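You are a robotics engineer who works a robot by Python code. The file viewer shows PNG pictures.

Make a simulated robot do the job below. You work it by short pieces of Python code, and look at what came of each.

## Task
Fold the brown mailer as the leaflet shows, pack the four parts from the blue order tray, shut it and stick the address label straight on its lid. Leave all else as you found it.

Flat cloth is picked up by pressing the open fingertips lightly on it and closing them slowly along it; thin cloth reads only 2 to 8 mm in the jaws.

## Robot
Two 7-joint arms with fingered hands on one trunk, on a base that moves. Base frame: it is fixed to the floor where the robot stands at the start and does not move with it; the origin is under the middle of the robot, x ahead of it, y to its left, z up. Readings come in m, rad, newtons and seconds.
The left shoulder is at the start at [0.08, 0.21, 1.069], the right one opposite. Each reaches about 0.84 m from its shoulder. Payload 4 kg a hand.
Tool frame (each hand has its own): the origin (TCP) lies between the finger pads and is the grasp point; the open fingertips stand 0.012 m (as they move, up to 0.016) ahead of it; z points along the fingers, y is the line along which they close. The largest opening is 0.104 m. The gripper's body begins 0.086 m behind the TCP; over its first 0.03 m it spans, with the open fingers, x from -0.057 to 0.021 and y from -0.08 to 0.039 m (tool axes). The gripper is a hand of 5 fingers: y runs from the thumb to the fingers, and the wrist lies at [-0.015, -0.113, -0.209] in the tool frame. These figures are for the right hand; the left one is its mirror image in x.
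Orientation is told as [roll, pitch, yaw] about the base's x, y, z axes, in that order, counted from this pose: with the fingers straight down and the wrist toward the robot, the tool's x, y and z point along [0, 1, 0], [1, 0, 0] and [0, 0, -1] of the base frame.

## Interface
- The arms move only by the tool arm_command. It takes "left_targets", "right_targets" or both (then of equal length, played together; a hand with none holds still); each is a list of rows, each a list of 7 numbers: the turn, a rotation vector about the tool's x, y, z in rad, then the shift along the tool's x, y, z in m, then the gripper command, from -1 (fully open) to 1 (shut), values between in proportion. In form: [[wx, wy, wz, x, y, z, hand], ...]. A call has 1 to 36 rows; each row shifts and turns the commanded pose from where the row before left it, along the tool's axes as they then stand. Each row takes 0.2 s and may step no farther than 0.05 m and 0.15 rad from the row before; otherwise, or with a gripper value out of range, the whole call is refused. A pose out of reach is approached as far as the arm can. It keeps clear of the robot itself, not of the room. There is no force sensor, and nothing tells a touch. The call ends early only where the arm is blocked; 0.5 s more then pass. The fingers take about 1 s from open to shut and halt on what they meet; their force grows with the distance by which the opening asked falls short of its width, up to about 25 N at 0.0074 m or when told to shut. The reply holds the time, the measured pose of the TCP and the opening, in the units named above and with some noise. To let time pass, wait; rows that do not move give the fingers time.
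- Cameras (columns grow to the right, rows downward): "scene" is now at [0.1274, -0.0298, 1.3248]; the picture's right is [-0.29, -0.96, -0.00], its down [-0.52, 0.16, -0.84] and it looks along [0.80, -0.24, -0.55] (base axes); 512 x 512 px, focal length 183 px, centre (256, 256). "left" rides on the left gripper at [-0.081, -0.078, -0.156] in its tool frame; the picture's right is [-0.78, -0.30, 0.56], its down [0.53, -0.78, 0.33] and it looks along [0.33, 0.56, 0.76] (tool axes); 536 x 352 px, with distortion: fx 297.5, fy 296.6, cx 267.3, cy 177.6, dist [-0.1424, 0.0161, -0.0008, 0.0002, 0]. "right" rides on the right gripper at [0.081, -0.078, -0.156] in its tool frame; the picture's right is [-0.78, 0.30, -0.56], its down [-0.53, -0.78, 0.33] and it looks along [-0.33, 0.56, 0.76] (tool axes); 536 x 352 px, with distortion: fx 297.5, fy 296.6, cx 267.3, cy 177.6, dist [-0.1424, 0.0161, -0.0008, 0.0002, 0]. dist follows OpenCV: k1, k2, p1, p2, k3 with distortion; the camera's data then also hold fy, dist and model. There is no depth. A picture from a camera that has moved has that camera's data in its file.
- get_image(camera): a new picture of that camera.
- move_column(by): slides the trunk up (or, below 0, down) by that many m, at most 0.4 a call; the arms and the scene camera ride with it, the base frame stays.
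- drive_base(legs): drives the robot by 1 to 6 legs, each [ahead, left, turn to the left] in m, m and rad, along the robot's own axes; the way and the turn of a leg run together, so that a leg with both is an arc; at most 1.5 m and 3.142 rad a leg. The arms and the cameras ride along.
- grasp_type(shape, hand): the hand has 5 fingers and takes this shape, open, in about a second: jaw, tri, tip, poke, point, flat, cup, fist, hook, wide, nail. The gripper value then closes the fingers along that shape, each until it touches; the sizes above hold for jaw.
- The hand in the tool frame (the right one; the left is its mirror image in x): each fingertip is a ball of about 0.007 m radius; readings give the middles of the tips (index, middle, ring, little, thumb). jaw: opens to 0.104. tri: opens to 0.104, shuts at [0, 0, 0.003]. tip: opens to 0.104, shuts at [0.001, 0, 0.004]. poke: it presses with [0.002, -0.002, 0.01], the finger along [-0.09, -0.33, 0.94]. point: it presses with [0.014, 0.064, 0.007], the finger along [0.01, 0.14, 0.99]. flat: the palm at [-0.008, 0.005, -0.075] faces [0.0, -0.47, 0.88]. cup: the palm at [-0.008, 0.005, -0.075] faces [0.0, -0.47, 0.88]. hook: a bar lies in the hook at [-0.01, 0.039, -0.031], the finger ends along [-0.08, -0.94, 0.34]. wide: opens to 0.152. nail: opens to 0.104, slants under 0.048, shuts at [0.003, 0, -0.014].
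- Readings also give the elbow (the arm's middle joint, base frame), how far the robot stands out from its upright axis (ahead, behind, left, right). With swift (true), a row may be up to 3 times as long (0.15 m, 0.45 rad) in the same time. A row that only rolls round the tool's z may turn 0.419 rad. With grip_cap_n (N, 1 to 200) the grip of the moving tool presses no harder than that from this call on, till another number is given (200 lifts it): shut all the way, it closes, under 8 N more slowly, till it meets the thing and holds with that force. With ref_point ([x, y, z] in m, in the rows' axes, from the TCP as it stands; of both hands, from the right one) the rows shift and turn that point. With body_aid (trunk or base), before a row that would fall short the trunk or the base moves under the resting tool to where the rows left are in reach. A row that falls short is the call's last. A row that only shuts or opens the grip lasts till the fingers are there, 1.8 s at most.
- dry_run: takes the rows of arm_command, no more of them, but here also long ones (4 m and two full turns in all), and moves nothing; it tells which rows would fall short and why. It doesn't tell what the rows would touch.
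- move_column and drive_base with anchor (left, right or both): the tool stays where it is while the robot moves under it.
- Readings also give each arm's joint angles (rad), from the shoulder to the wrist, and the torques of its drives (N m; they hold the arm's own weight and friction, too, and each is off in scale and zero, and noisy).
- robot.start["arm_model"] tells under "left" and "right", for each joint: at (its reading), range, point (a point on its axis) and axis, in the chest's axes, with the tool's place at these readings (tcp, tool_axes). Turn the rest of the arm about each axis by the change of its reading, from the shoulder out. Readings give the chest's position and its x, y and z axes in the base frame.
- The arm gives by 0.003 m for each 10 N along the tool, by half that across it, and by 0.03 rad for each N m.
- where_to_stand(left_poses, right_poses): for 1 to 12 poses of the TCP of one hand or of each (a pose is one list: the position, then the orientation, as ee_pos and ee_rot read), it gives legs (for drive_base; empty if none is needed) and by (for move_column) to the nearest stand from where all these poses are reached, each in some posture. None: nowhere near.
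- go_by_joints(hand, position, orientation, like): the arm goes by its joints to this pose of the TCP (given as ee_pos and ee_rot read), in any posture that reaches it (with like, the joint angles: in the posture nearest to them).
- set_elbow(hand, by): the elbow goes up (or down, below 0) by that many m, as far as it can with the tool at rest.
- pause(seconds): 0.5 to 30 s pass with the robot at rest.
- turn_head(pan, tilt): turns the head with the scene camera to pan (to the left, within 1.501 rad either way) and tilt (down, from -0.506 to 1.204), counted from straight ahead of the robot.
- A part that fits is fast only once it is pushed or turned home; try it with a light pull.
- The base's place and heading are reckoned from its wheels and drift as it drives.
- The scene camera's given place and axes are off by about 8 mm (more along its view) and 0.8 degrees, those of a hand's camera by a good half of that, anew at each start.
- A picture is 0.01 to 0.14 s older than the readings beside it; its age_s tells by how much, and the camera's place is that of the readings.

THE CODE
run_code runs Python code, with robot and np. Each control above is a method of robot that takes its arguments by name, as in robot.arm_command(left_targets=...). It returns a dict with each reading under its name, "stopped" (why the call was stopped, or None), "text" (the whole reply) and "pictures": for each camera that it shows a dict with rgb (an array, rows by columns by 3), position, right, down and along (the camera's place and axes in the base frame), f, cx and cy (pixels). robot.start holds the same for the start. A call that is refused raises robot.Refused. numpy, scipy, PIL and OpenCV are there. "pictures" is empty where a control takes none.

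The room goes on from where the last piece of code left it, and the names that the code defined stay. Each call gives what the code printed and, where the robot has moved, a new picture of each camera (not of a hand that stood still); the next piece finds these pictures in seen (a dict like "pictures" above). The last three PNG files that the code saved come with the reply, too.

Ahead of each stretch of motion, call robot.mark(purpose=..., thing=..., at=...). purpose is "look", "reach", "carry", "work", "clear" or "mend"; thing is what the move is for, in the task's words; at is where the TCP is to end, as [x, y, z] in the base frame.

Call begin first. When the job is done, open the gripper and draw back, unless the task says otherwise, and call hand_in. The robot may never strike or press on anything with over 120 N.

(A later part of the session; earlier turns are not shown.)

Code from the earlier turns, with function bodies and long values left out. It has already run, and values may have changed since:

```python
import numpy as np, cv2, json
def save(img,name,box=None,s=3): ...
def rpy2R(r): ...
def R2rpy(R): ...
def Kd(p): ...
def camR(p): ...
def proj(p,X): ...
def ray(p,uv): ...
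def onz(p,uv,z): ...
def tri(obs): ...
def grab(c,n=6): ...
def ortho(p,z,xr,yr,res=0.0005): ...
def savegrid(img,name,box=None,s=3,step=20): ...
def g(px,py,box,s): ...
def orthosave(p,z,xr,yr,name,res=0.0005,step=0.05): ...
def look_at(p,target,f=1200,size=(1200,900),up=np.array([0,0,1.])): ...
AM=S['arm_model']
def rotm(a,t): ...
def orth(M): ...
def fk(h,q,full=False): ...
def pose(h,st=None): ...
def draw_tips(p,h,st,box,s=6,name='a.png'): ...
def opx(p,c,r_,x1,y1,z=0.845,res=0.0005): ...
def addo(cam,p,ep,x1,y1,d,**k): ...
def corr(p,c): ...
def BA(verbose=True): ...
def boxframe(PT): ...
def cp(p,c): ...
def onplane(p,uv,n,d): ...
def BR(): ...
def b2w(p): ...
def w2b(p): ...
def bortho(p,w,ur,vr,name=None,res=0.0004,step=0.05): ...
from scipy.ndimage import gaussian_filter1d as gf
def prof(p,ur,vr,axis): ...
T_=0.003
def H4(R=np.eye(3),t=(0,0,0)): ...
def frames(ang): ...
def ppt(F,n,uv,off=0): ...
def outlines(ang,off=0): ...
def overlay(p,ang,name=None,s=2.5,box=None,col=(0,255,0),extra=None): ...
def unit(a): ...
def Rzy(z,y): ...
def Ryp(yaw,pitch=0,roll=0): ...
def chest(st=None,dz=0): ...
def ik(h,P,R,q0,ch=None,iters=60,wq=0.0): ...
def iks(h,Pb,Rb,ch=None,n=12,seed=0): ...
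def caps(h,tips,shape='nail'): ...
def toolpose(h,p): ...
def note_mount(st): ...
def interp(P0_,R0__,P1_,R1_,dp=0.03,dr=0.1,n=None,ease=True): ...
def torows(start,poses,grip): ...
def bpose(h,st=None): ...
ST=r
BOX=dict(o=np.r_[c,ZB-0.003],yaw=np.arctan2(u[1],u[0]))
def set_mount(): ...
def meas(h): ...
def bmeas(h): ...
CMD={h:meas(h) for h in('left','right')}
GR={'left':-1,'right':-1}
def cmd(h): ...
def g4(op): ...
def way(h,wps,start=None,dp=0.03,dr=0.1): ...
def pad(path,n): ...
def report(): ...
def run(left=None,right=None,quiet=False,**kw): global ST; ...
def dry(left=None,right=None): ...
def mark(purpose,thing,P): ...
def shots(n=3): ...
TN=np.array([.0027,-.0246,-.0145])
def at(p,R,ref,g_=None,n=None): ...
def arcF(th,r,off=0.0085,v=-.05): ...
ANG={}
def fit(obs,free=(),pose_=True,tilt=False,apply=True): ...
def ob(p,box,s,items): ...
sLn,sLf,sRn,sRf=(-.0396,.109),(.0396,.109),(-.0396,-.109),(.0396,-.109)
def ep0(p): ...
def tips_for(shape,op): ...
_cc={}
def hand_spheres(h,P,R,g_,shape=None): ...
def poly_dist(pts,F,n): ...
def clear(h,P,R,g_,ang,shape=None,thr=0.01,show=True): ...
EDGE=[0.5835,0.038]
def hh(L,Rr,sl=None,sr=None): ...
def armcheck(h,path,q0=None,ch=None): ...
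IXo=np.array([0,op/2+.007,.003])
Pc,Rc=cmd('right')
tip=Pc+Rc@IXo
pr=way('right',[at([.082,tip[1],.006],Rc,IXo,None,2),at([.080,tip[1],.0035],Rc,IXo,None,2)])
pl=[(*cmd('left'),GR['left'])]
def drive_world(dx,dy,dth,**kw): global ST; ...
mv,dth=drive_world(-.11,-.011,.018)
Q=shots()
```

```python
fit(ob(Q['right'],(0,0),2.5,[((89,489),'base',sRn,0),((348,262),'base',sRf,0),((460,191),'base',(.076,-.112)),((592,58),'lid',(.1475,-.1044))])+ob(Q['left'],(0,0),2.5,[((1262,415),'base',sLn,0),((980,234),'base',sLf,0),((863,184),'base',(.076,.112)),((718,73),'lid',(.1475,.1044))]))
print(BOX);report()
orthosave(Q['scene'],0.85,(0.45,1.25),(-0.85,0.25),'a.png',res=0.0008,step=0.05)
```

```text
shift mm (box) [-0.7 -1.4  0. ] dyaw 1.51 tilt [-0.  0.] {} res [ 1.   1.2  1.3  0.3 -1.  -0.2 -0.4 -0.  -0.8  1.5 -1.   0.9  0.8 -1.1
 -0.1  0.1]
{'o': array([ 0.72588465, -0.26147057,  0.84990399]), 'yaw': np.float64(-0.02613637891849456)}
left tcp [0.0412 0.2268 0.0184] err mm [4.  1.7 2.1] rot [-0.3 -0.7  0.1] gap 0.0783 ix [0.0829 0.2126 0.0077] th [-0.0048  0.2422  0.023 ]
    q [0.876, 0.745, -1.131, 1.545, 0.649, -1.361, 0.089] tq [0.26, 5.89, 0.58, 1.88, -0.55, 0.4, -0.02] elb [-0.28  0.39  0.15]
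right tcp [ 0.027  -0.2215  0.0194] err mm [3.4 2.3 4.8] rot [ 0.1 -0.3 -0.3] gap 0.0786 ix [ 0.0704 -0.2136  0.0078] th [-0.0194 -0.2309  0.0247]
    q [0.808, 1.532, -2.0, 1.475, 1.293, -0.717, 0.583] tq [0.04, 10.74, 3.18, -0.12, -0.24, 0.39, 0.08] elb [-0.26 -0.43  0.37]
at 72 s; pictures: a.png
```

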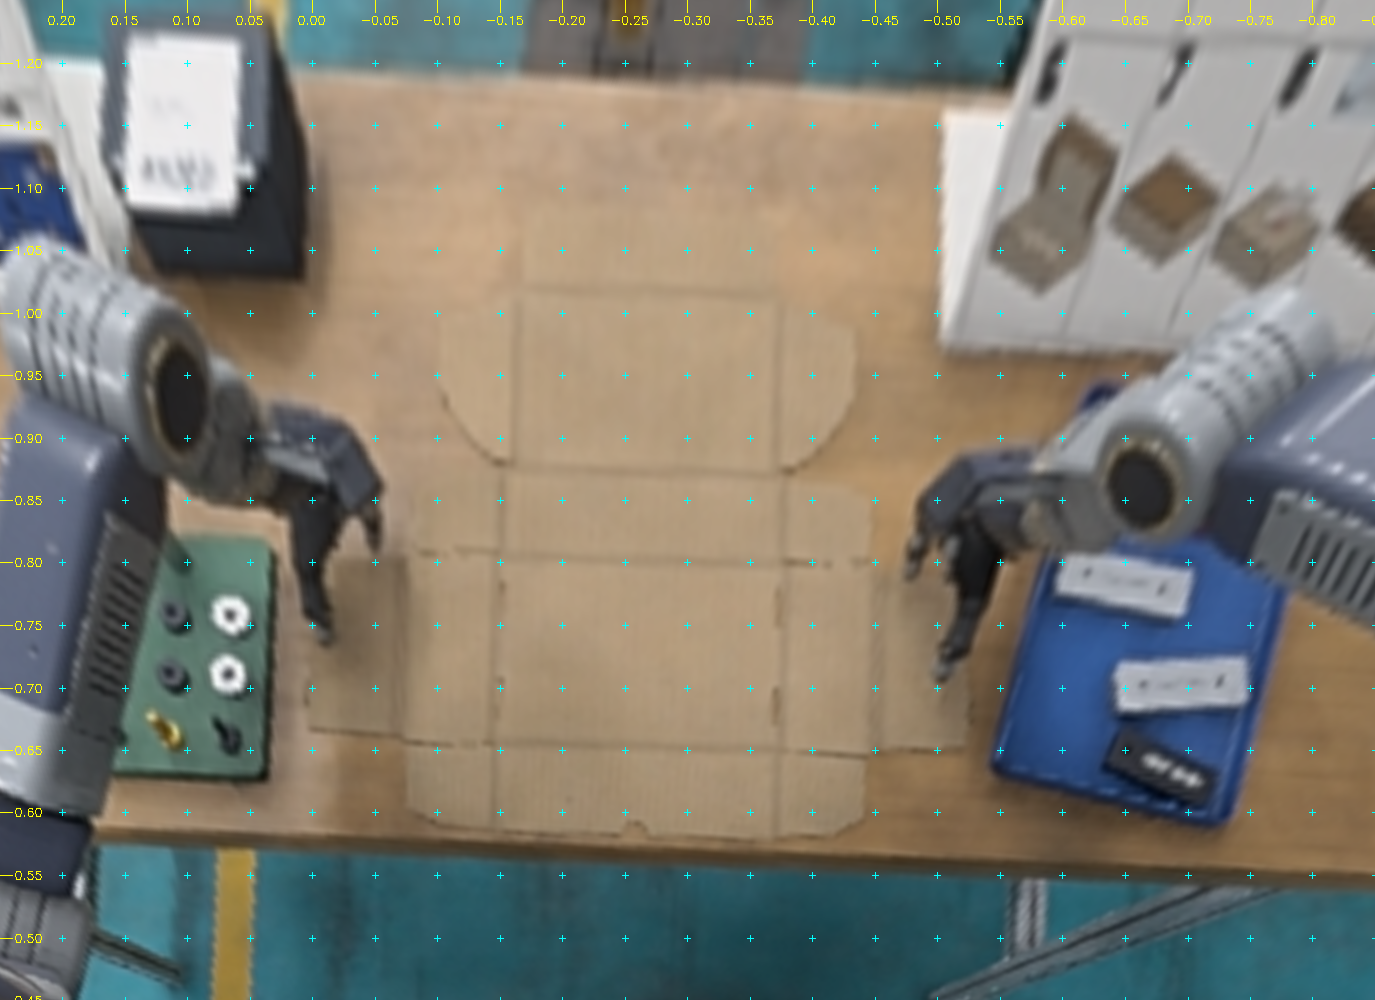

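```python
Pc,Rc=cmd('right');tip=Pc+Rc@IXo
Pl_,Rl_=cmd('left');tl=Pl_+Rl_@IXo
pr=way('right',[at([tip[0]+.002,tip[1],.012],Rc,IXo,None,1),at([.081,tip[1],.011],Rc,IXo,None,1),at([.080,tip[1],.0042],Rc,IXo,None,2),at([.0745,tip[1],.0042],Rc,IXo,None,1)])
pl=way('left',[at([.0745,tl[1],.0048],Rl_,IXo,None,5)])
mark('carry','brown mailer',cmd('right')[0]+[-.103,0,0])
run(pl,pr)
mv,dth=drive_world(-.101,.008,-.008)
BOX['o']=mv(BOX['o']);BOX['yaw']+=dth
report()
Q=shots()
overlay(Q['right'],ANG,'a.png',s=2.5)
overlay(Q['left'],ANG,'b.png',s=2.5)
orthosave(Q['scene'],0.85,(0.4,1.25),(-0.85,0.25),'c.png',res=0.0008,step=0.05)
```

```text
left tcp [0.0362 0.2266 0.0179] err mm [5.1 1.5 2. ] rot [-0.3 -1.1 -0. ] gap 0.0805 ix [0.0793 0.2122 0.006 ] th [-0.0098  0.2421  0.0223]
    q [0.901, 0.723, -1.141, 1.583, 0.634, -1.368, 0.091] tq [0.33, 6.09, 0.94, 3.43, -0.01, 0.09, -0.05] elb [-0.29  0.39  0.14]
right tcp [ 0.0336 -0.2211  0.0182] err mm [3.9 2.7 2.9] rot [ 0.3 -0.3 -0.4] gap 0.0794 ix [ 0.0786 -0.212   0.0058] th [-0.0129 -0.2305  0.0234]
    q [0.803, 1.522, -1.986, 1.457, 1.295, -0.724, 0.569] tq [0.24, 11.66, 4.04, 0.27, -0.19, 0.44, 0.03] elb [-0.26 -0.42  0.37]
drive None [0.1234, -0.2067, -0.106]
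left tcp [0.0306 0.2263 0.0174] err mm [-0.5  1.2  1.5] rot [-0.3 -0.9  0.2] gap 0.0803 ix [0.0759 0.211  0.006 ] th [-0.0154  0.2416  0.0218]
    q [0.895, 0.726, -1.14, 1.578, 0.637, -1.368, 0.089] tq [0.1, 6.8, 1.32, 3.08, -0.26, 0.51, 0.0] elb [-0.3   0.39  0.14]
right tcp [ 0.0318 -0.2212  0.0211] err mm [2.1 2.6 5.8] rot [ 0.4 -0.7  0.1] gap 0.0802 ix [ 0.0772 -0.2127  0.0098] th [-0.0147 -0.231   0.026 ]
    q [0.805, 1.524, -1.983, 1.457, 1.297, -0.721, 0.565] tq [0.06, 10.71, 2.95, -0.24, -0.27, 0.29, 0.11] elb [-0.26 -0.42  0.37]
at 75 s; pictures: scene, right, left, a.png, b.png, c.png
```

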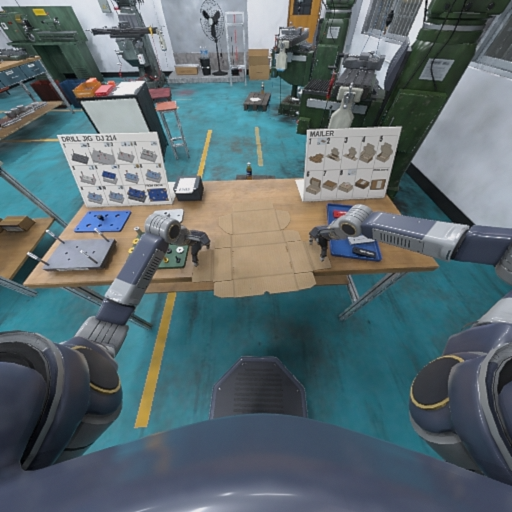

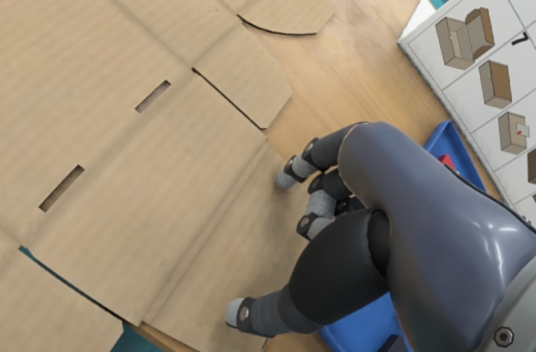

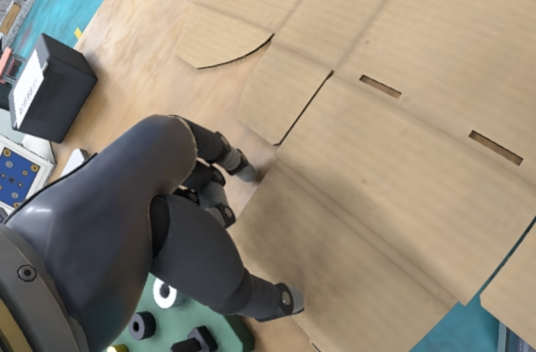

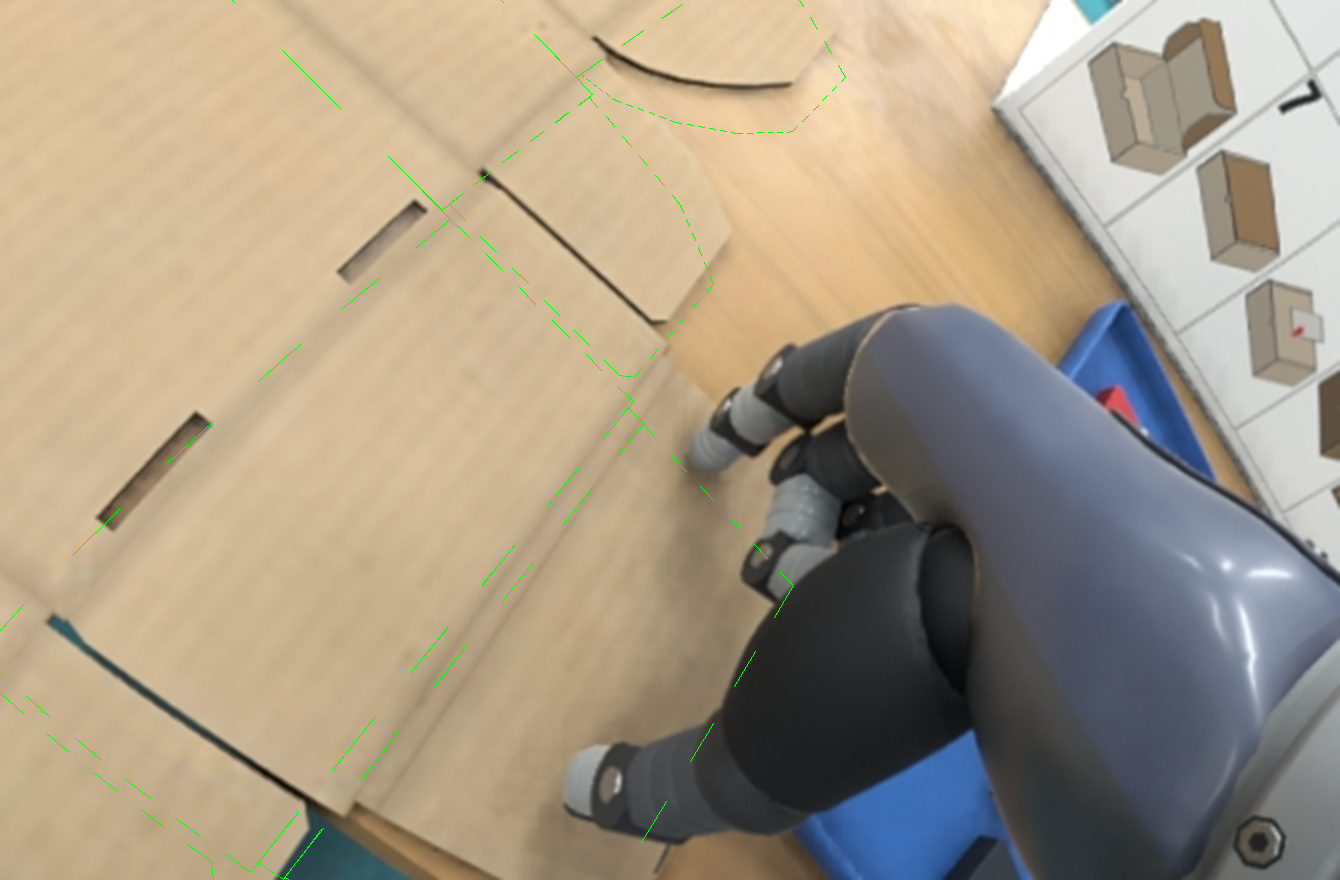

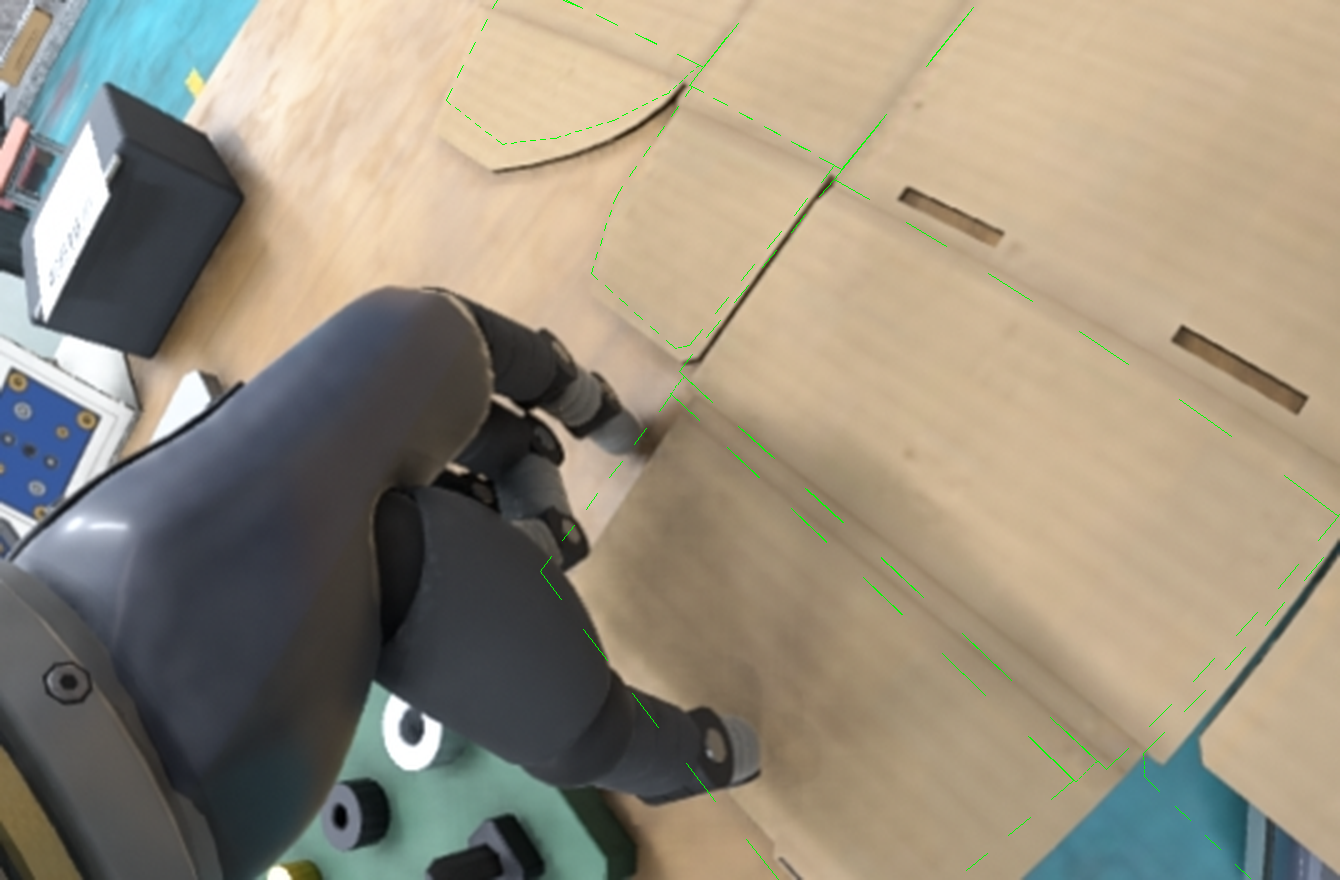

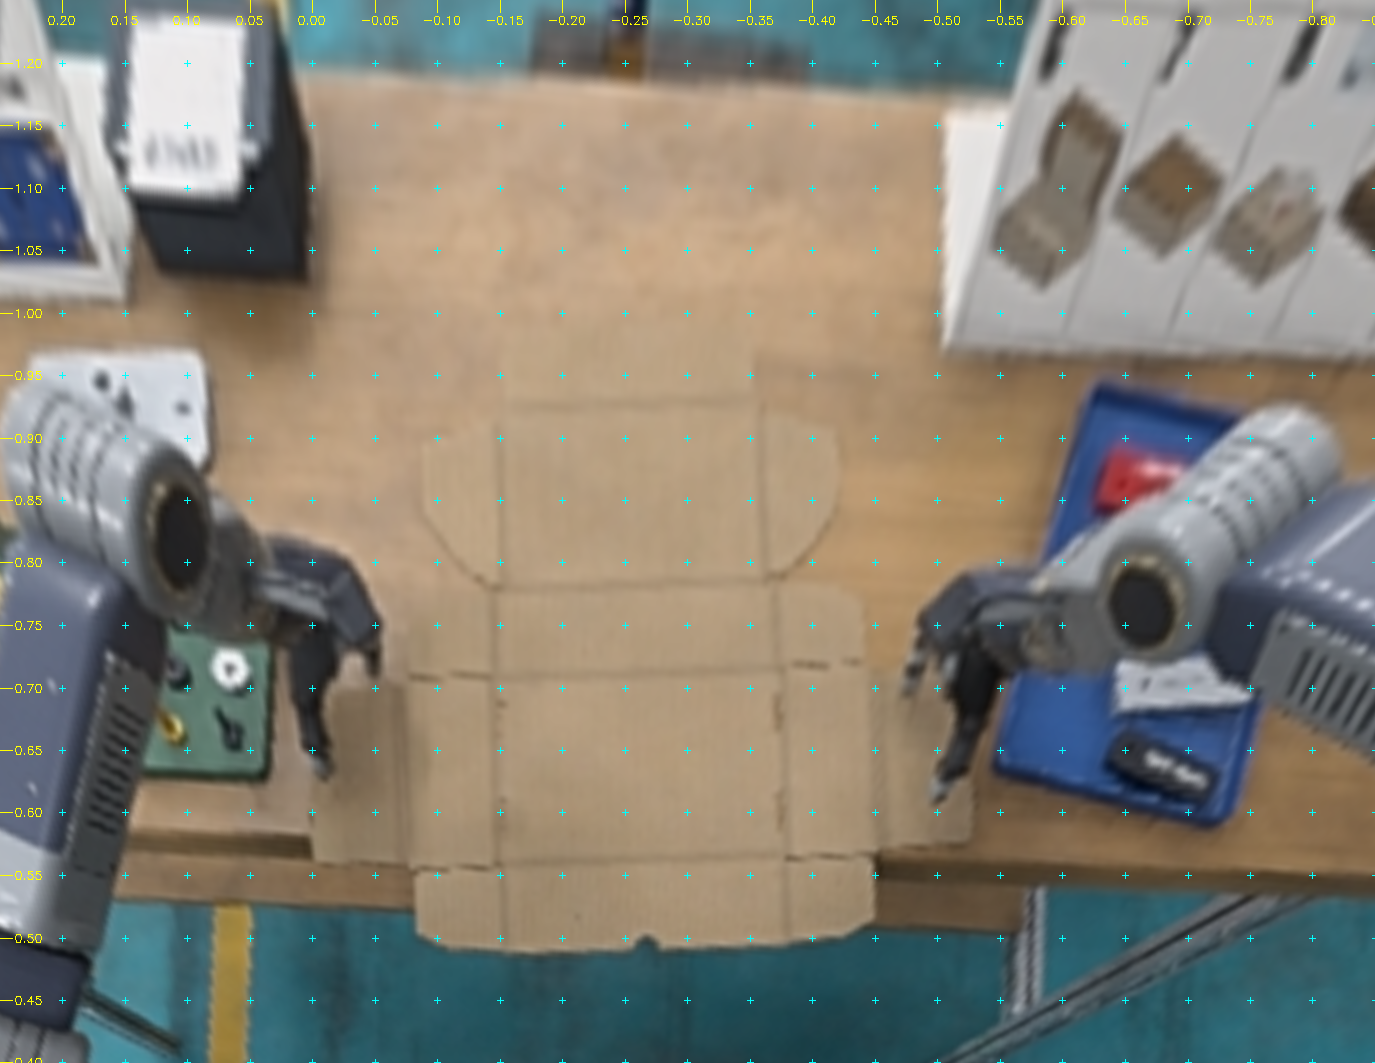

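```python
fit(ob(Q['right'],(0,0),2.5,[((155,471),'base',sRn,0),((382,241),'base',sRf,0),((482,171),'base',(.076,-.112)),((594,37),'lid',(.1475,-.1044)),((52,618),'base',(-.076,-.112))])+ob(Q['left'],(0,0),2.5,[((1240,369),'base',sLn,0),((951,216),'base',sLf,0),((833,177),'base',(.076,.112)),((686,84),'lid',(.1475,.1044))]))
print(BOX);report()
e1=onz(Q['right'],g(365,822,(0,0),2.5),0.85);e2=onz(Q['right'],g(455,878,(0,0),2.5),0.85);print(e1,e2,e1[0]-(EDGE[0]+EDGE[1]*e1[1]))
im=ortho(Q['scene'],0.85,(0.5,0.7),(-0.9,0.5),0.001)
for y in(0.4,0.3,0.2,0.1,0.03,-0.6,-0.7,-0.8):
    c_=int((0.5-y)/.001);col=im[:,c_-12:c_+12].astype(float).mean((1,2));d=np.diff(gf(col,1))[95:160];print(y,round(0.7-(np.argmin(d)+95.5)*.001,4),round(EDGE[0]+EDGE[1]*y,4))
savegrid(Q['right']['rgb'],'a.png',(80,280,280,352),6)
savegrid(Q['left']['rgb'],'b.png',(200,120,420,352),5)
```

```text
shift mm (box) [ 7.7 -3.5 -0. ] dyaw 4.44 tilt [-0.  0.] {} res [ 0.8  0.8  1.1  0.3 -1.4 -1.2 -0.8 -0.8 -1.  -0.7  0.5  0.3 -0.6  0.3
  1.  -1.7 -0.4 -1. ]
{'o': array([ 0.6350727 , -0.26308693,  0.84990399]), 'yaw': np.float64(0.036361006938165435)}
left tcp [0.0407 0.2274 0.0174] err mm [-0.4  1.2  1.5] rot [-0.4 -0.9  0.2] gap 0.0803 ix [0.0847 0.2086 0.006 ] th [-0.004   0.2462  0.0218]
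    q [0.895, 0.726, -1.14, 1.578, 0.637, -1.368, 0.089] tq [0.1, 6.8, 1.32, 3.08, -0.26, 0.51, 0.0] elb [-0.27  0.42  0.14]
right tcp [ 0.0072 -0.2189  0.0211] err mm [2.3 2.4 5.8] rot [ 0.4 -0.7  0.1] gap 0.0802 ix [ 0.0531 -0.2139  0.0098] th [-0.0399 -0.2251  0.026 ]
    q [0.805, 1.524, -1.983, 1.457, 1.297, -0.721, 0.565] tq [0.06, 10.71, 2.95, -0.24, -0.27, 0.29, 0.11] elb [-0.3  -0.4   0.37]
[ 0.56697736 -0.45744793  0.85      ] [ 0.56712911 -0.48310306  0.85      ] 0.0008603816026236943
0.4 0.5935 0.5987
0.3 0.5935 0.5949
0.2 0.5615 0.5911
0.1 0.5855 0.5873
0.03 0.5835 0.5846
-0.6 0.5595 0.5607
-0.7 0.5545 0.5569
-0.8 0.5515 0.5531
at 75 s; pictures: a.png, b.png
```

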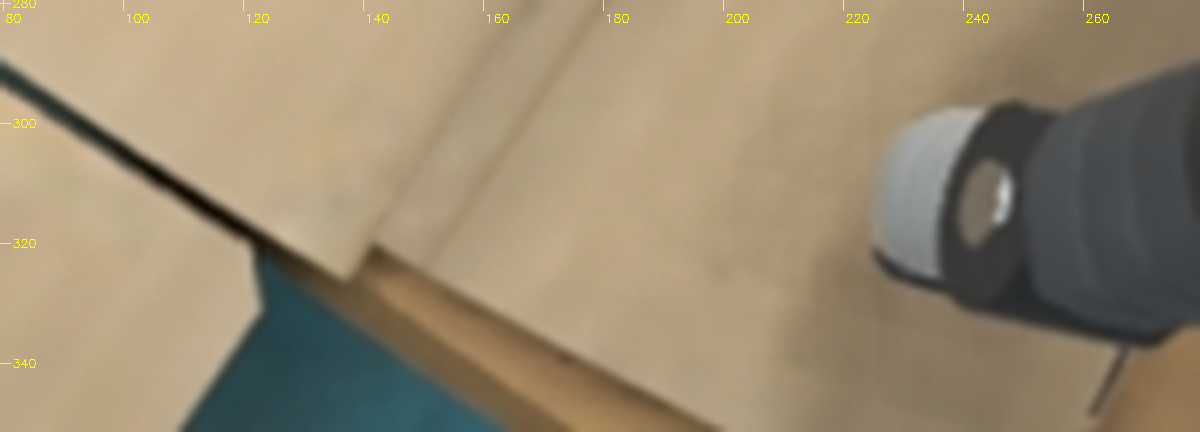

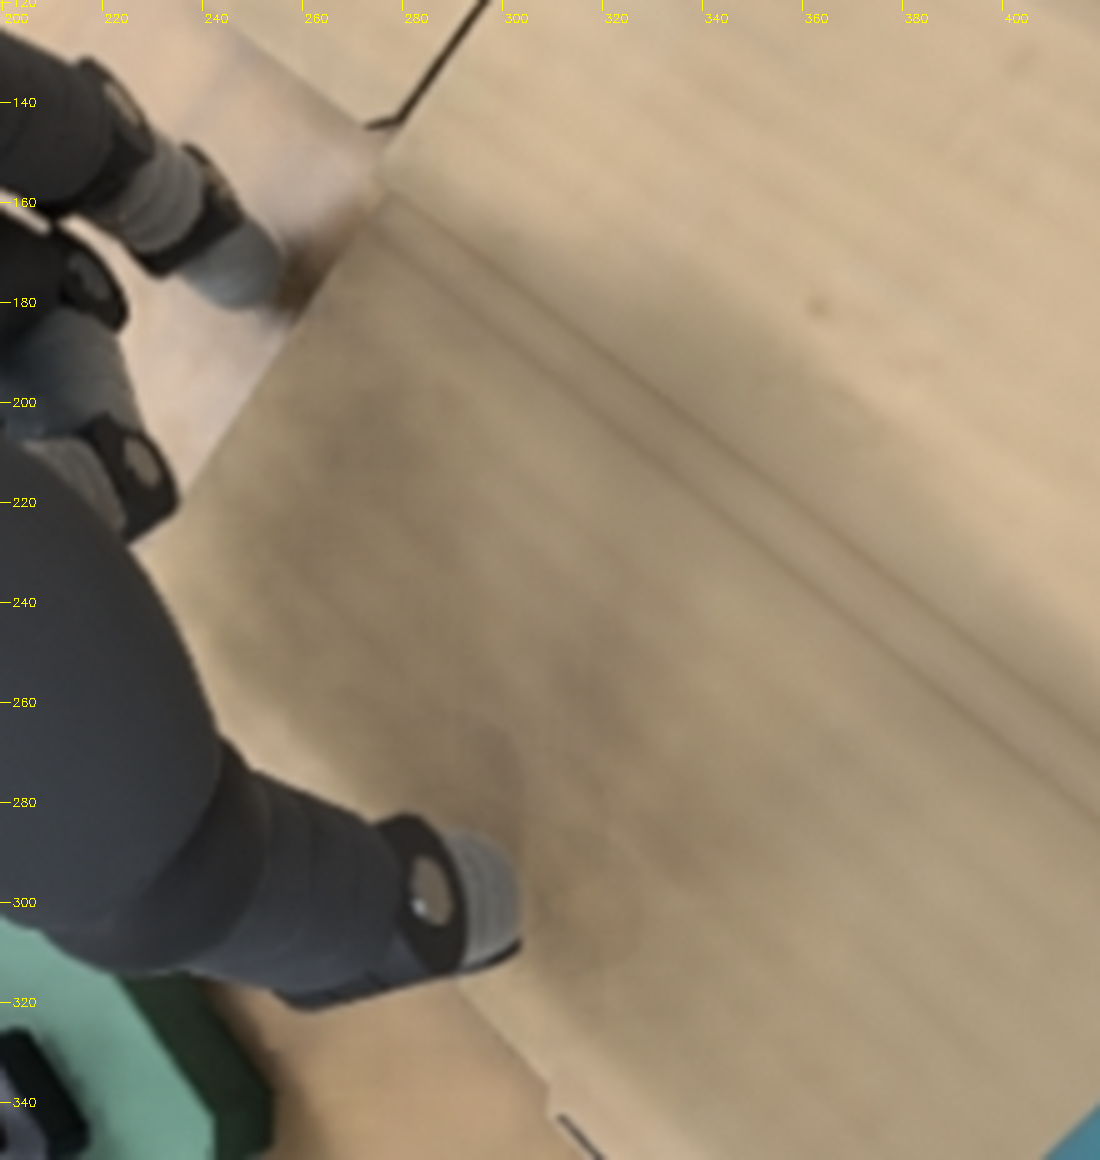

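```python
Pc,Rc=cmd('right');tip=Pc+Rc@IXo
pr=way('right',[at([tip[0]+.003,tip[1],.014],Rc,IXo,None,1),at([.080,tip[1],.012],Rc,IXo,None,2),at([.078,tip[1],.0038],Rc,IXo,None,2),at([.045,tip[1]+.001,.0038],Rc,IXo,None,4)])
pl=[(*cmd('left'),GR['left'])]
mark('carry','brown mailer',pr[-1][0])
run(pl,pr)
Q=shots()
BOX['o']=b2w([-.0125,0,0]);BOX['yaw']-=0.062
overlay(Q['right'],ANG,'a.png',s=2.5)
overlay(Q['left'],ANG,'b.png',s=2.5)
```

```text
left tcp [0.0405 0.2273 0.0176] err mm [-0.5  1.1  1.7] rot [-0.5 -1.   0.2] gap 0.0799 ix [0.0831 0.2097 0.0062] th [-0.0042  0.2461  0.022 ]
    q [0.901, 0.728, -1.141, 1.587, 0.639, -1.372, 0.093] tq [-0.22, 7.21, 1.68, 3.55, -0.07, 0.65, 0.03] elb [-0.28  0.42  0.14]
right tcp [ 0.0033 -0.217   0.0203] err mm [3.7 3.3 5.4] rot [ 0.5 -0.9  0. ] gap 0.0783 ix [ 0.0498 -0.2107  0.0093] th [-0.0438 -0.2231  0.0249]
    q [0.82, 1.529, -1.983, 1.487, 1.276, -0.721, 0.588] tq [0.13, 11.5, 3.78, 0.57, -0.1, 0.23, 0.05] elb [-0.3  -0.4   0.37]
at 78 s; pictures: scene, right, a.png, b.png
```

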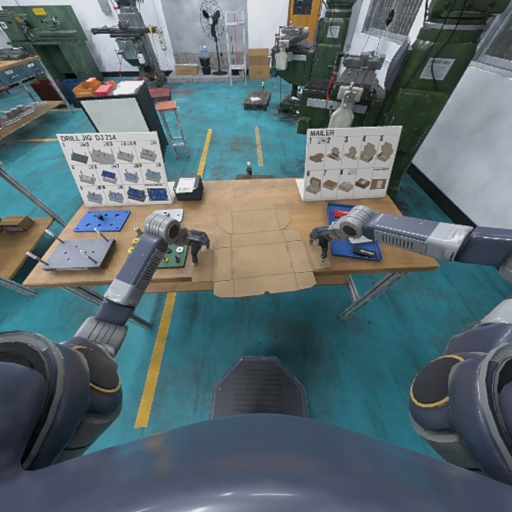

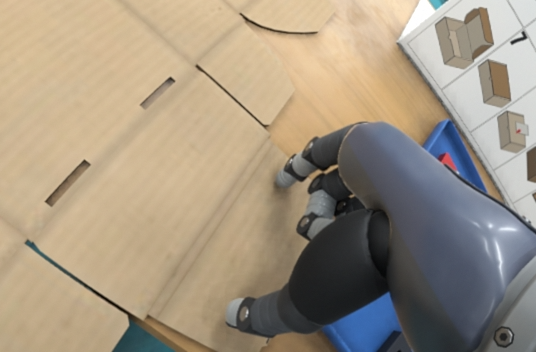

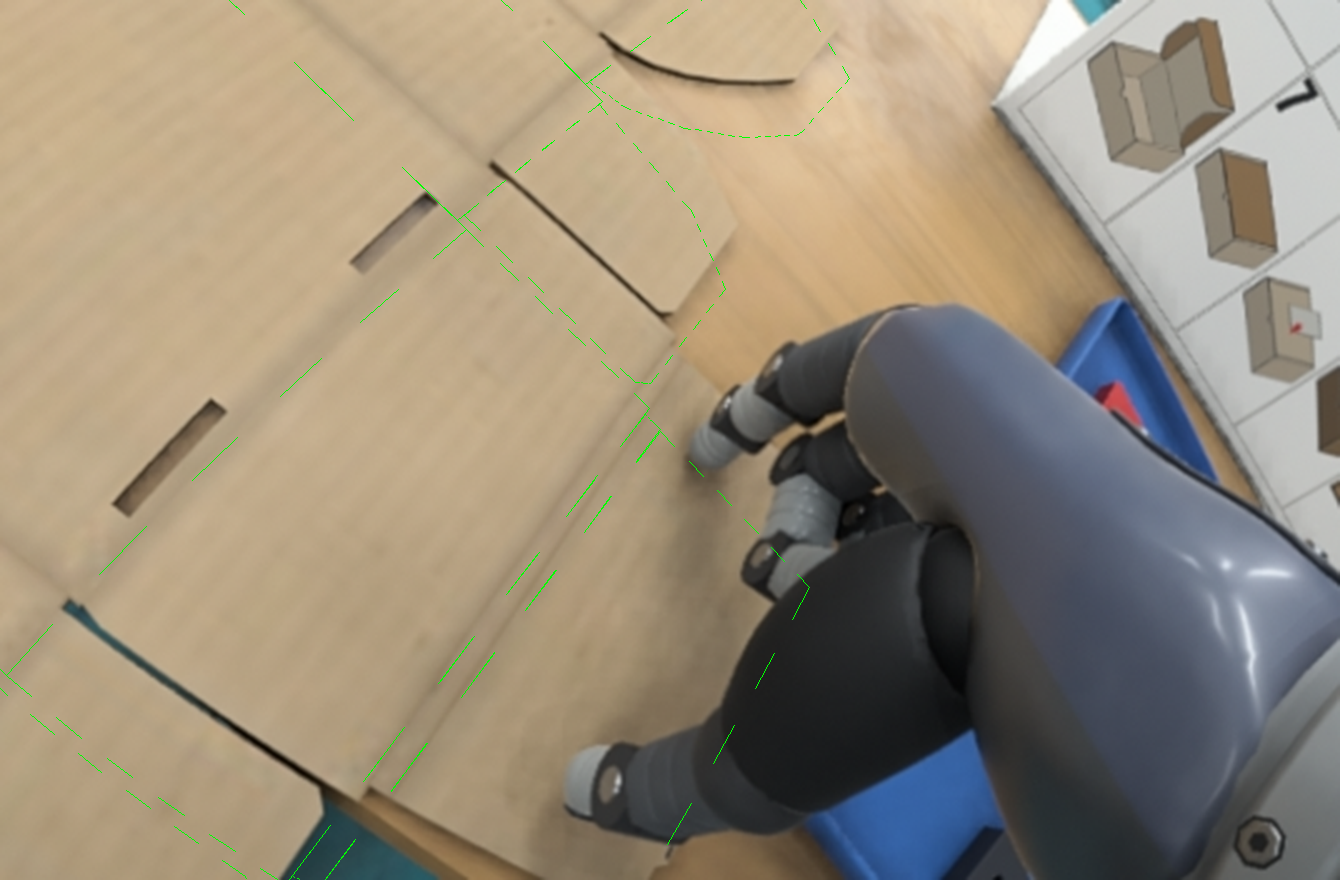

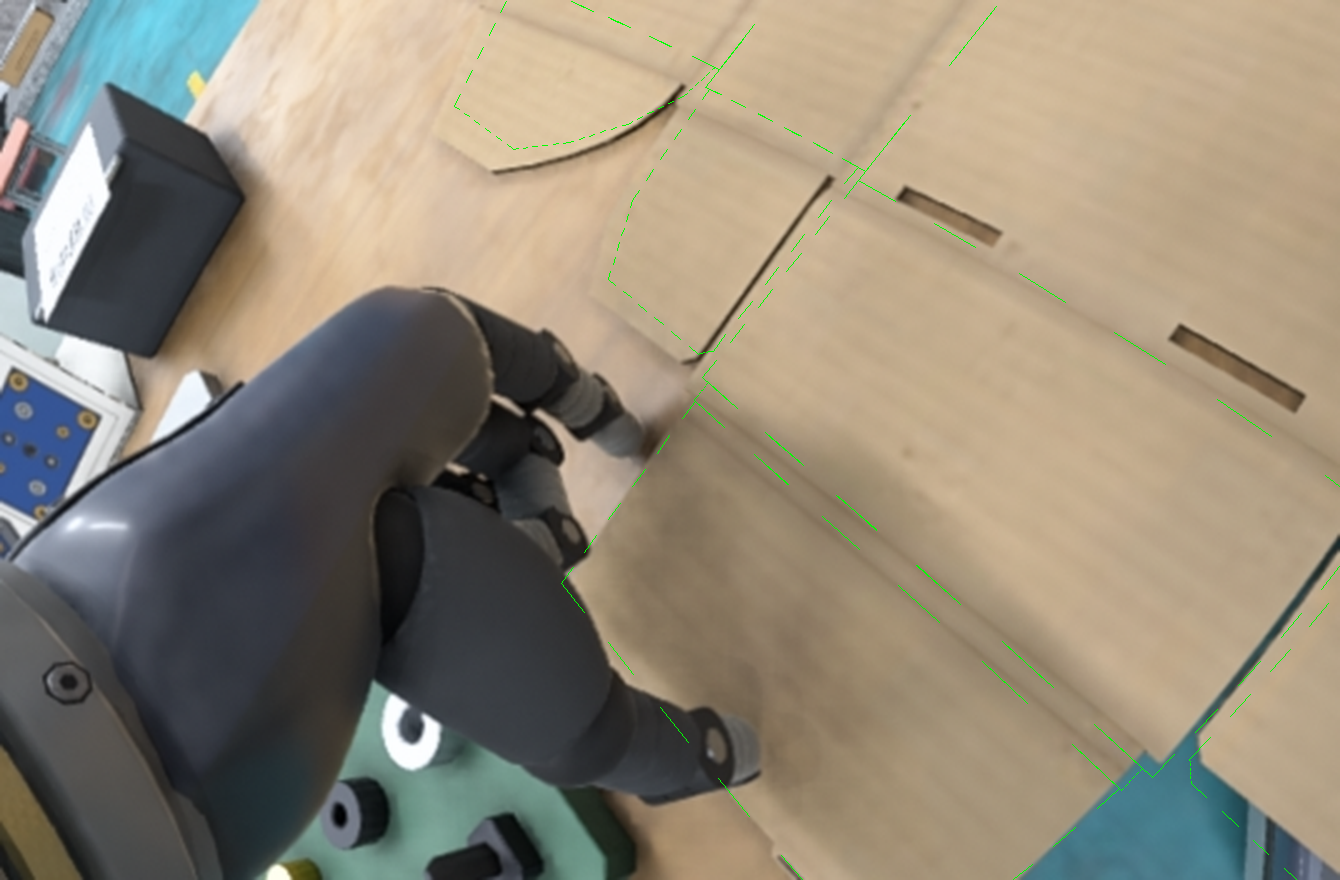

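```python
fit(ob(Q['right'],(0,0),2.5,[((169,458),'base',sRn,0),((394,232),'base',sRf,0),((491,163),'base',(.076,-.112)),((600,33),'lid',(.1475,-.1044)),((68,604),'base',(-.076,-.112))])+ob(Q['left'],(0,0),2.5,[((1237,368),'base',sLn,0),((949,216),'base',sLf,0),((831,177),'base',(.076,.112)),((684,85),'lid',(.1475,.1044))]))
print(BOX)
ANG={}
def tiltM(phi):
    p=np.array([.0746,0,T_/2]);R_=rotm([0,1,0],np.radians(phi));return H4(R_,p-R_@p)
_frames=frames
def frames(ang):
    F=_frames(ang)
    if ang.get('tilt'):
        M=tiltM(ang['tilt']);F={n:M@v for n,v in F.items()}
    return F
TIPZ=np.array([0,0,.0035])
holdB=(np.array([.128,.052,.0125]),Ryp(-90),g4(.08))
def thumbA(phi,ins=.013,v=-.035,yaw=20):
    F=frames({'tilt':phi,'B':phi});p=ppt(F,'F',(-.146+ins,v),-.0085)
    return at(p,Ryp(yaw,32-0.45*phi),TN,g4(.036))
for phi in(0,15,30,45,60,65):
    a={'tilt':phi,'B':phi};w=thumbA(phi)
    print(phi,clear('right',*w,a),clear('left',*holdB,a),hh(holdB,w))
pr=way('right',[(cmd('right')[0]+[-.02,0,.04],cmd('right')[1],None,2),at([-.175,-.045,.03],Ryp(20,32),TN,g4(.036)),at([-.166,-.04,-.016],Ryp(20,32),TN,None,2),at([-.133,-.035,-.014],Ryp(20,32),TN,None,2)])
pl=way('left',[(cmd('left')[0]+[0,0,.03],cmd('left')[1],None,2),(holdB[0]+[0,0,.02],holdB[1],holdB[2],len(pr)-4),(holdB[0],holdB[1],None,2)])
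print(len(pr),min(hh(a,b) for a,b in zip(pl,pr)));print([clear('right',*q,ANG) for q in pr]);print([clear('left',*q,ANG) for q in pl])
pr2=[thumbA(p) for p in np.arange(0,61,6)]
armcheck('left',pl);armcheck('right',pr+pr2);dry(pl,pr+pr2)
```

```text
shift mm (box) [12.8  1.7  0. ] dyaw 3.52 tilt [0. 0.] {} res [ 1.7  1.5  1.6  0.9 -0.4 -0.4  0.2 -0.6 -0.8  0.  -0.3  1.8 -1.3  1.4
  0.6 -0.6 -0.4 -0.4]
{'o': array([ 0.63542455, -0.26217808,  0.84990399]), 'yaw': np.float64(0.03576828713482962)}
0 {'F': (-4, [0, -38, -26])} {'B': (0, [0, 47, 3]), 'eBL': (7, [0, -47, 3]), 'table': (2, [0, 47, 3])} 194
15 {'F': (-2, [0, -38, -26])} {'B': (-1, [0, 47, 3]), 'eBL': (7, [0, -47, 3]), 'table': (2, [0, 47, 3])} 166
30 {'F': (0, [0, -34, -23])} {'B': (0, [0, 47, 3]), 'eBL': (7, [0, -47, 3]), 'table': (2, [0, 47, 3])} 139
45 {'F': (0, [0, -25, -14])} {'B': (0, [0, 47, 3]), 'eBL': (7, [0, -47, 3]), 'table': (2, [0, 47, 3])} 119
60 {'F': (0, [0, -25, -14])} {'B': (0, [0, 47, 3]), 'eBL': (7, [0, -47, 3]), 'table': (2, [0, 47, 3])} 110
65 {'F': (0, [0, -25, -14])} {'B': (0, [0, 47, 3]), 'eBL': (7, [0, -47, 3]), 'table': (2, [0, 47, 3])} 111
14 195
[{}, {}, {}, {}, {}, {}, {}, {}, {}, {}, {}, {'F': (0, [0, 25, -14])}, {'F': (1, [0, 25, -14])}, {'F': (2, [0, 25, -14])}]
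[{}, {}, {}, {}, {}, {}, {}, {}, {}, {}, {}, {}, {'B': (9, [0, 47, 3])}, {'B': (0, [0, 47, 3]), 'eBL': (7, [0, -47, 3]), 'table': (2, [0, 47, 3])}]
left ik err 0.0000 margin 0.43 elbow w 0.161 end q [ 0.14  1.15 -0.9   0.47  1.43 -1.27 -1.34]
right ik err 0.0809 margin 0.01 elbow w 0.168 end q [ 0.57  1.26 -1.36  1.83  0.85 -1.27  0.7 ]
right hand would fall short: row 12 (row 12: joint 3 at its end (1 is at the shoulder); short by 0.022 m and 0.0 rad; another posture of the arm reaches the last pose; with body_aid the robot looks for a place from which the rows are in reach)
left
at 78 s; pictures: scene
```

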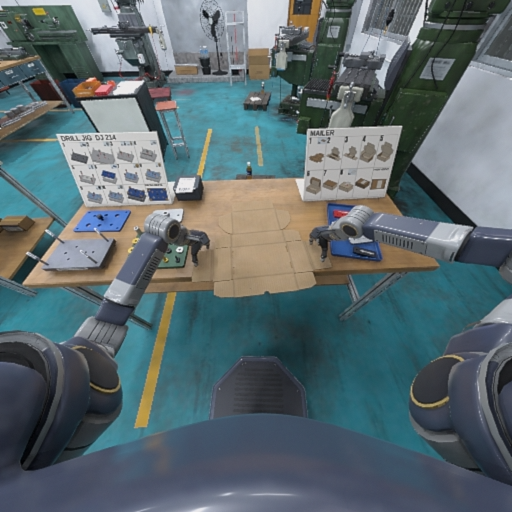

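```python
_caps=caps
def caps(h,tips,shape='nail'):
    t=np.array(tips,float).copy()
    if h=='left': t[:,0]*=-1
    C=[]
    def chain(ps,rs):
        for i in range(len(ps)-1): C.append((np.array(ps[i],float),np.array(ps[i+1],float),rs[i],rs[i+1]))
    def bend(a,b,L,side):
        d=np.linalg.norm(b-a);hgt=np.sqrt(max(L*L-d*d,0))/2*0.9;n=np.array([0,(b-a)[2],-(b-a)[1]])/d*side
        return a+(b-a)*0.45+n*hgt*.9,a+(b-a)*0.78+n*hgt*.65
    M=[(.004,.031,-.076),(-.011,.030,-.076),(-.028,.028,-.079),(-.044,.022,-.086)];sl=t[4][2]<-.008
    for i in range(4):
        m=np.array(M[i])
        if t[i][2]<-0.04:
            dz=(0,0,-.005,-.012)[i];chain([m,(t[i][0],.031,-.034+dz),(t[i][0],.003,-.033+dz),t[i]],[.011,.009,.008,.007])
        elif sl: chain([m,(.003,t[0][1]*.6+.035,-.043),t[0]+[0,.011,-.0105],t[0]],[.011,.009,.008,.007])
        else:
            a,b=bend(m,t[i],(.085,.087,.087,.078)[i],1);chain([m,a,b,t[i]],[.011,.009,.008,.007])
    m=np.array([0,-.022,-.092])
    if sl: chain([m,(.002,t[4][1]*.5-.034,-.061),t[4]+[0,-.0248,-.0135],t[4]],[.016,.012,.0095,.007])
    else: a,b=bend(m,t[4],.103,-1);chain([m,a,b,t[4]],[.016,.012,.0095,.007])
    for x0,x1 in((.006,0),(-.018,-.015),(-.044,-.03)): chain([(x0,.026,-.083),(x1,-.04,-.125)],[.013,.022])
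    chain([(-.015,-.06,-.138),(-.015,-.113,-.209)],[.034,.046])
    chain([(.085,-.085,-.165),(.085,-.085,-.166)],[.028,.028]);chain([(.085,-.085,-.165),(0,-.085,-.17)],[.01,.01])
    pts=[];rad=[]
    for a,b,ra,rb in C:
        n=max(2,int(np.linalg.norm(b-a)/(0.6*min(ra,rb)))+1)
        pts+=list(np.linspace(a,b,n));rad+=list(np.linspace(ra,rb,n))
    pts=np.array(pts)
    if h=='left': pts[:,0]*=-1
    return pts,np.array(rad)
_cc.clear()
def swivel(h,Pb,Rb,ch=None,qs=None):
    "postures along the elbow's circle"
    out=[];q=np.array(qs if qs is not None else ST[h+'_joint angles'],float)
    rng=np.random.default_rng(1);lim=np.array(AM[h]['range'])
    for i in range(40):
        q1,e,m,el=ik(h,b2w(Pb),BR()@Rb,q+rng.normal(0,.7,7),ch)
        if e<1e-3 and m>0.1 and not any(np.abs(q1-o[0]).max()<0.3 for o in out): out.append((q1,m,w2b(el)))
    out.sort(key=lambda o:-o[2][2])
    for o in out: print('  ',np.round(o[0],2),round(o[1],2),np.round(o[2],2))
    return out
w=at([-.175,-.045,.035],Ryp(20,38),TN)
o_=swivel('right',w[0],w[1],qs=[.6,.5,-1.2,1.9,0,-1,.7])
def thumbA(phi,ins=.013,v=-.035,yaw=20):
    F=frames({'tilt':phi,'B':phi});p=ppt(F,'F',(-.146+ins,v),-.0085)
    return at(p,Ryp(yaw,38-0.5*phi),TN,g4(.036))
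for phi in(0,15,30,45,60):
    a={'tilt':phi,'B':phi};w=thumbA(phi)
    print(phi,clear('right',*w,a),hh(holdB,w))
```

```text
[ 1.33 -1.02 -0.52  2.1  -2.21  1.26  1.24] 0.14 [-0.5   0.12  0.23]
   [ 0.98 -0.86 -0.5   2.1  -2.1   1.    1.44] 0.29 [-0.57  0.07  0.19]
   [ 0.56 -0.72 -0.39  2.1   1.09 -0.71 -1.49] 0.43 [-0.63 -0.01  0.16]
   [-0.97 -0.67  0.31  2.1  -0.76 -0.26  1.  ] 0.47 [-0.6  -0.29  0.15]
   [ 0.09 -0.63 -0.19  2.1  -2.11  0.44  1.93] 0.47 [-0.65 -0.11  0.14]
   [-0.03 -0.62 -0.14  2.1   0.98 -0.38 -1.12] 0.47 [-0.65 -0.13  0.14]
   [-0.56 -0.61  0.12  2.1   0.28 -0.18 -0.21] 0.47 [-0.63 -0.22  0.14]
   [-0.29 -0.61 -0.01  2.1   0.78 -0.26 -0.81] 0.47 [-0.64 -0.17  0.14]
0 {'F': (1, [0, -25, -14])} 202
15 {'F': (0, [0, -25, -14])} 173
30 {'F': (0, [0, -25, -14])} 146
45 {'F': (0, [0, -25, -14])} 125
60 {'F': (0, [0, -25, -14])} 116
at 78 s; pictures: none, as the robot has not moved
```

```python
def planA(yaw,v):
    pr=way('right',[(cmd('right')[0]+[-.02,0,.04],cmd('right')[1],None,2),at([-.178,v-.005,.03],Ryp(yaw,36),TN,g4(.036)),at([-.168,v,-.013],Ryp(yaw,38),TN,None,2),at([-.133,v,-.012],Ryp(yaw,38),TN,None,2)])
    pr2=[thumbA(p,v=v,yaw=yaw) for p in np.arange(0,61,6)]
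    return pr,pr2
for yaw,v in((0,-.03),(-10,-.03),(-20,-.03)):
    pr,pr2=planA(yaw,v);print(yaw,v,len(pr),min(hh(holdB,w) for w in pr2));armcheck('right',pr);dry(None,pr+pr2)
```

```text
0 -0.03 15 131
right ik err 0.0686 margin 0.00 elbow w 0.158 end q [ 0.93  0.72 -2.46  1.84 -0.92 -1.31  1.82]
every row is in reach
right 
-10 -0.03 15 136
right ik err 0.0001 margin 0.06 elbow w 0.134 end q [ 0.88  0.6  -2.38  1.79 -0.91 -1.49  1.77]
every row is in reach
right 
-20 -0.03 16 142
right ik err 0.0001 margin 0.16 elbow w 0.108 end q [ 0.84  0.45 -2.27  1.73 -0.96 -1.6   1.72]
every row is in reach
right
at 78 s; pictures: scene
```

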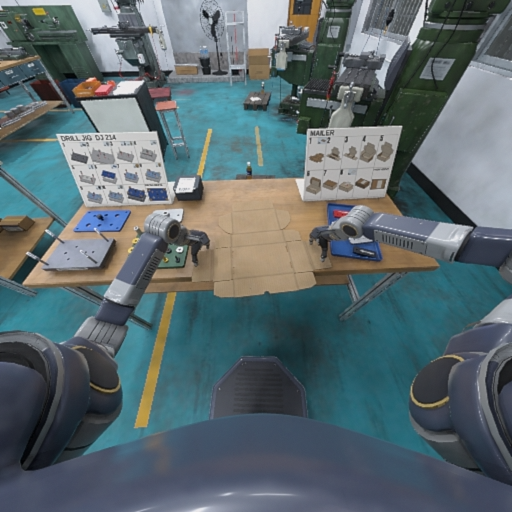

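```python
def rebase(*hs):
    for h in hs: CMD[h]=meas(h)
yawA,vA=-10,-.03
pr=way('right',[(cmd('right')[0]+[-.02,0,.04],cmd('right')[1],None,2),at([-.178,vA-.005,.03],Ryp(yawA,36),TN,g4(.036)),at([-.168,vA,-.012],Ryp(yawA,38),TN,None,2)])
pl=way('left',[(cmd('left')[0]+[0,0,.03],cmd('left')[1],None,2),(holdB[0]+[0,0,.012],holdB[1],holdB[2],len(pr)-2)])
mark('reach','back wall and front edge of the mailer',pr[-1][0])
run(pl,pr);rebase('left','right');print(ST['right_fingertips'],ST['left_fingertips'])
Q=shots()
overlay(Q['right'],ANG,'a.png',s=2.5)
```

```text
left tcp [0.1287 0.0525 0.0295] err mm [0.7 0.5 5. ] rot [-0.6 -0.8  0.3] gap 0.0798 ix [0.1292 0.0052 0.0259] th [0.1286 0.1011 0.0258]
    q [0.188, 1.143, -0.902, 0.583, 1.412, -1.286, -1.276] tq [0.57, 11.6, 0.75, 3.95, 0.65, 0.33, 0.07] elb [-0.14  0.3   0.24]
right tcp [-0.1383 -0.035  -0.0052] err mm [2.3 2.6 3.1] rot [ 0.4 -0.8  0.1] gap 0.033 ix [-0.1301 -0.0349  0.0204] th [-0.1658 -0.0277 -0.0083]
    q [0.742, 0.672, -2.48, 1.85, -0.873, -1.698, 1.885] tq [0.19, 4.34, 1.67, 5.05, -1.18, -0.4, 0.06] elb [-0.34 -0.31  0.15]
[[0.0017, 0.0223, -0.0149], [-0.0086, -0.0039, -0.0494], [-0.0248, -0.0078, -0.0557], [-0.0364, -0.008, -0.0623], [0.0024, -0.0241, -0.0153]] [[0.0002, 0.0473, 0.0041], [0.0091, -0.004, -0.0472], [0.0255, -0.0067, -0.0549], [0.0355, -0.0088, -0.0623], [0.0001, -0.0486, 0.0032]]
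at 81 s; pictures: scene, right, left, a.png
```

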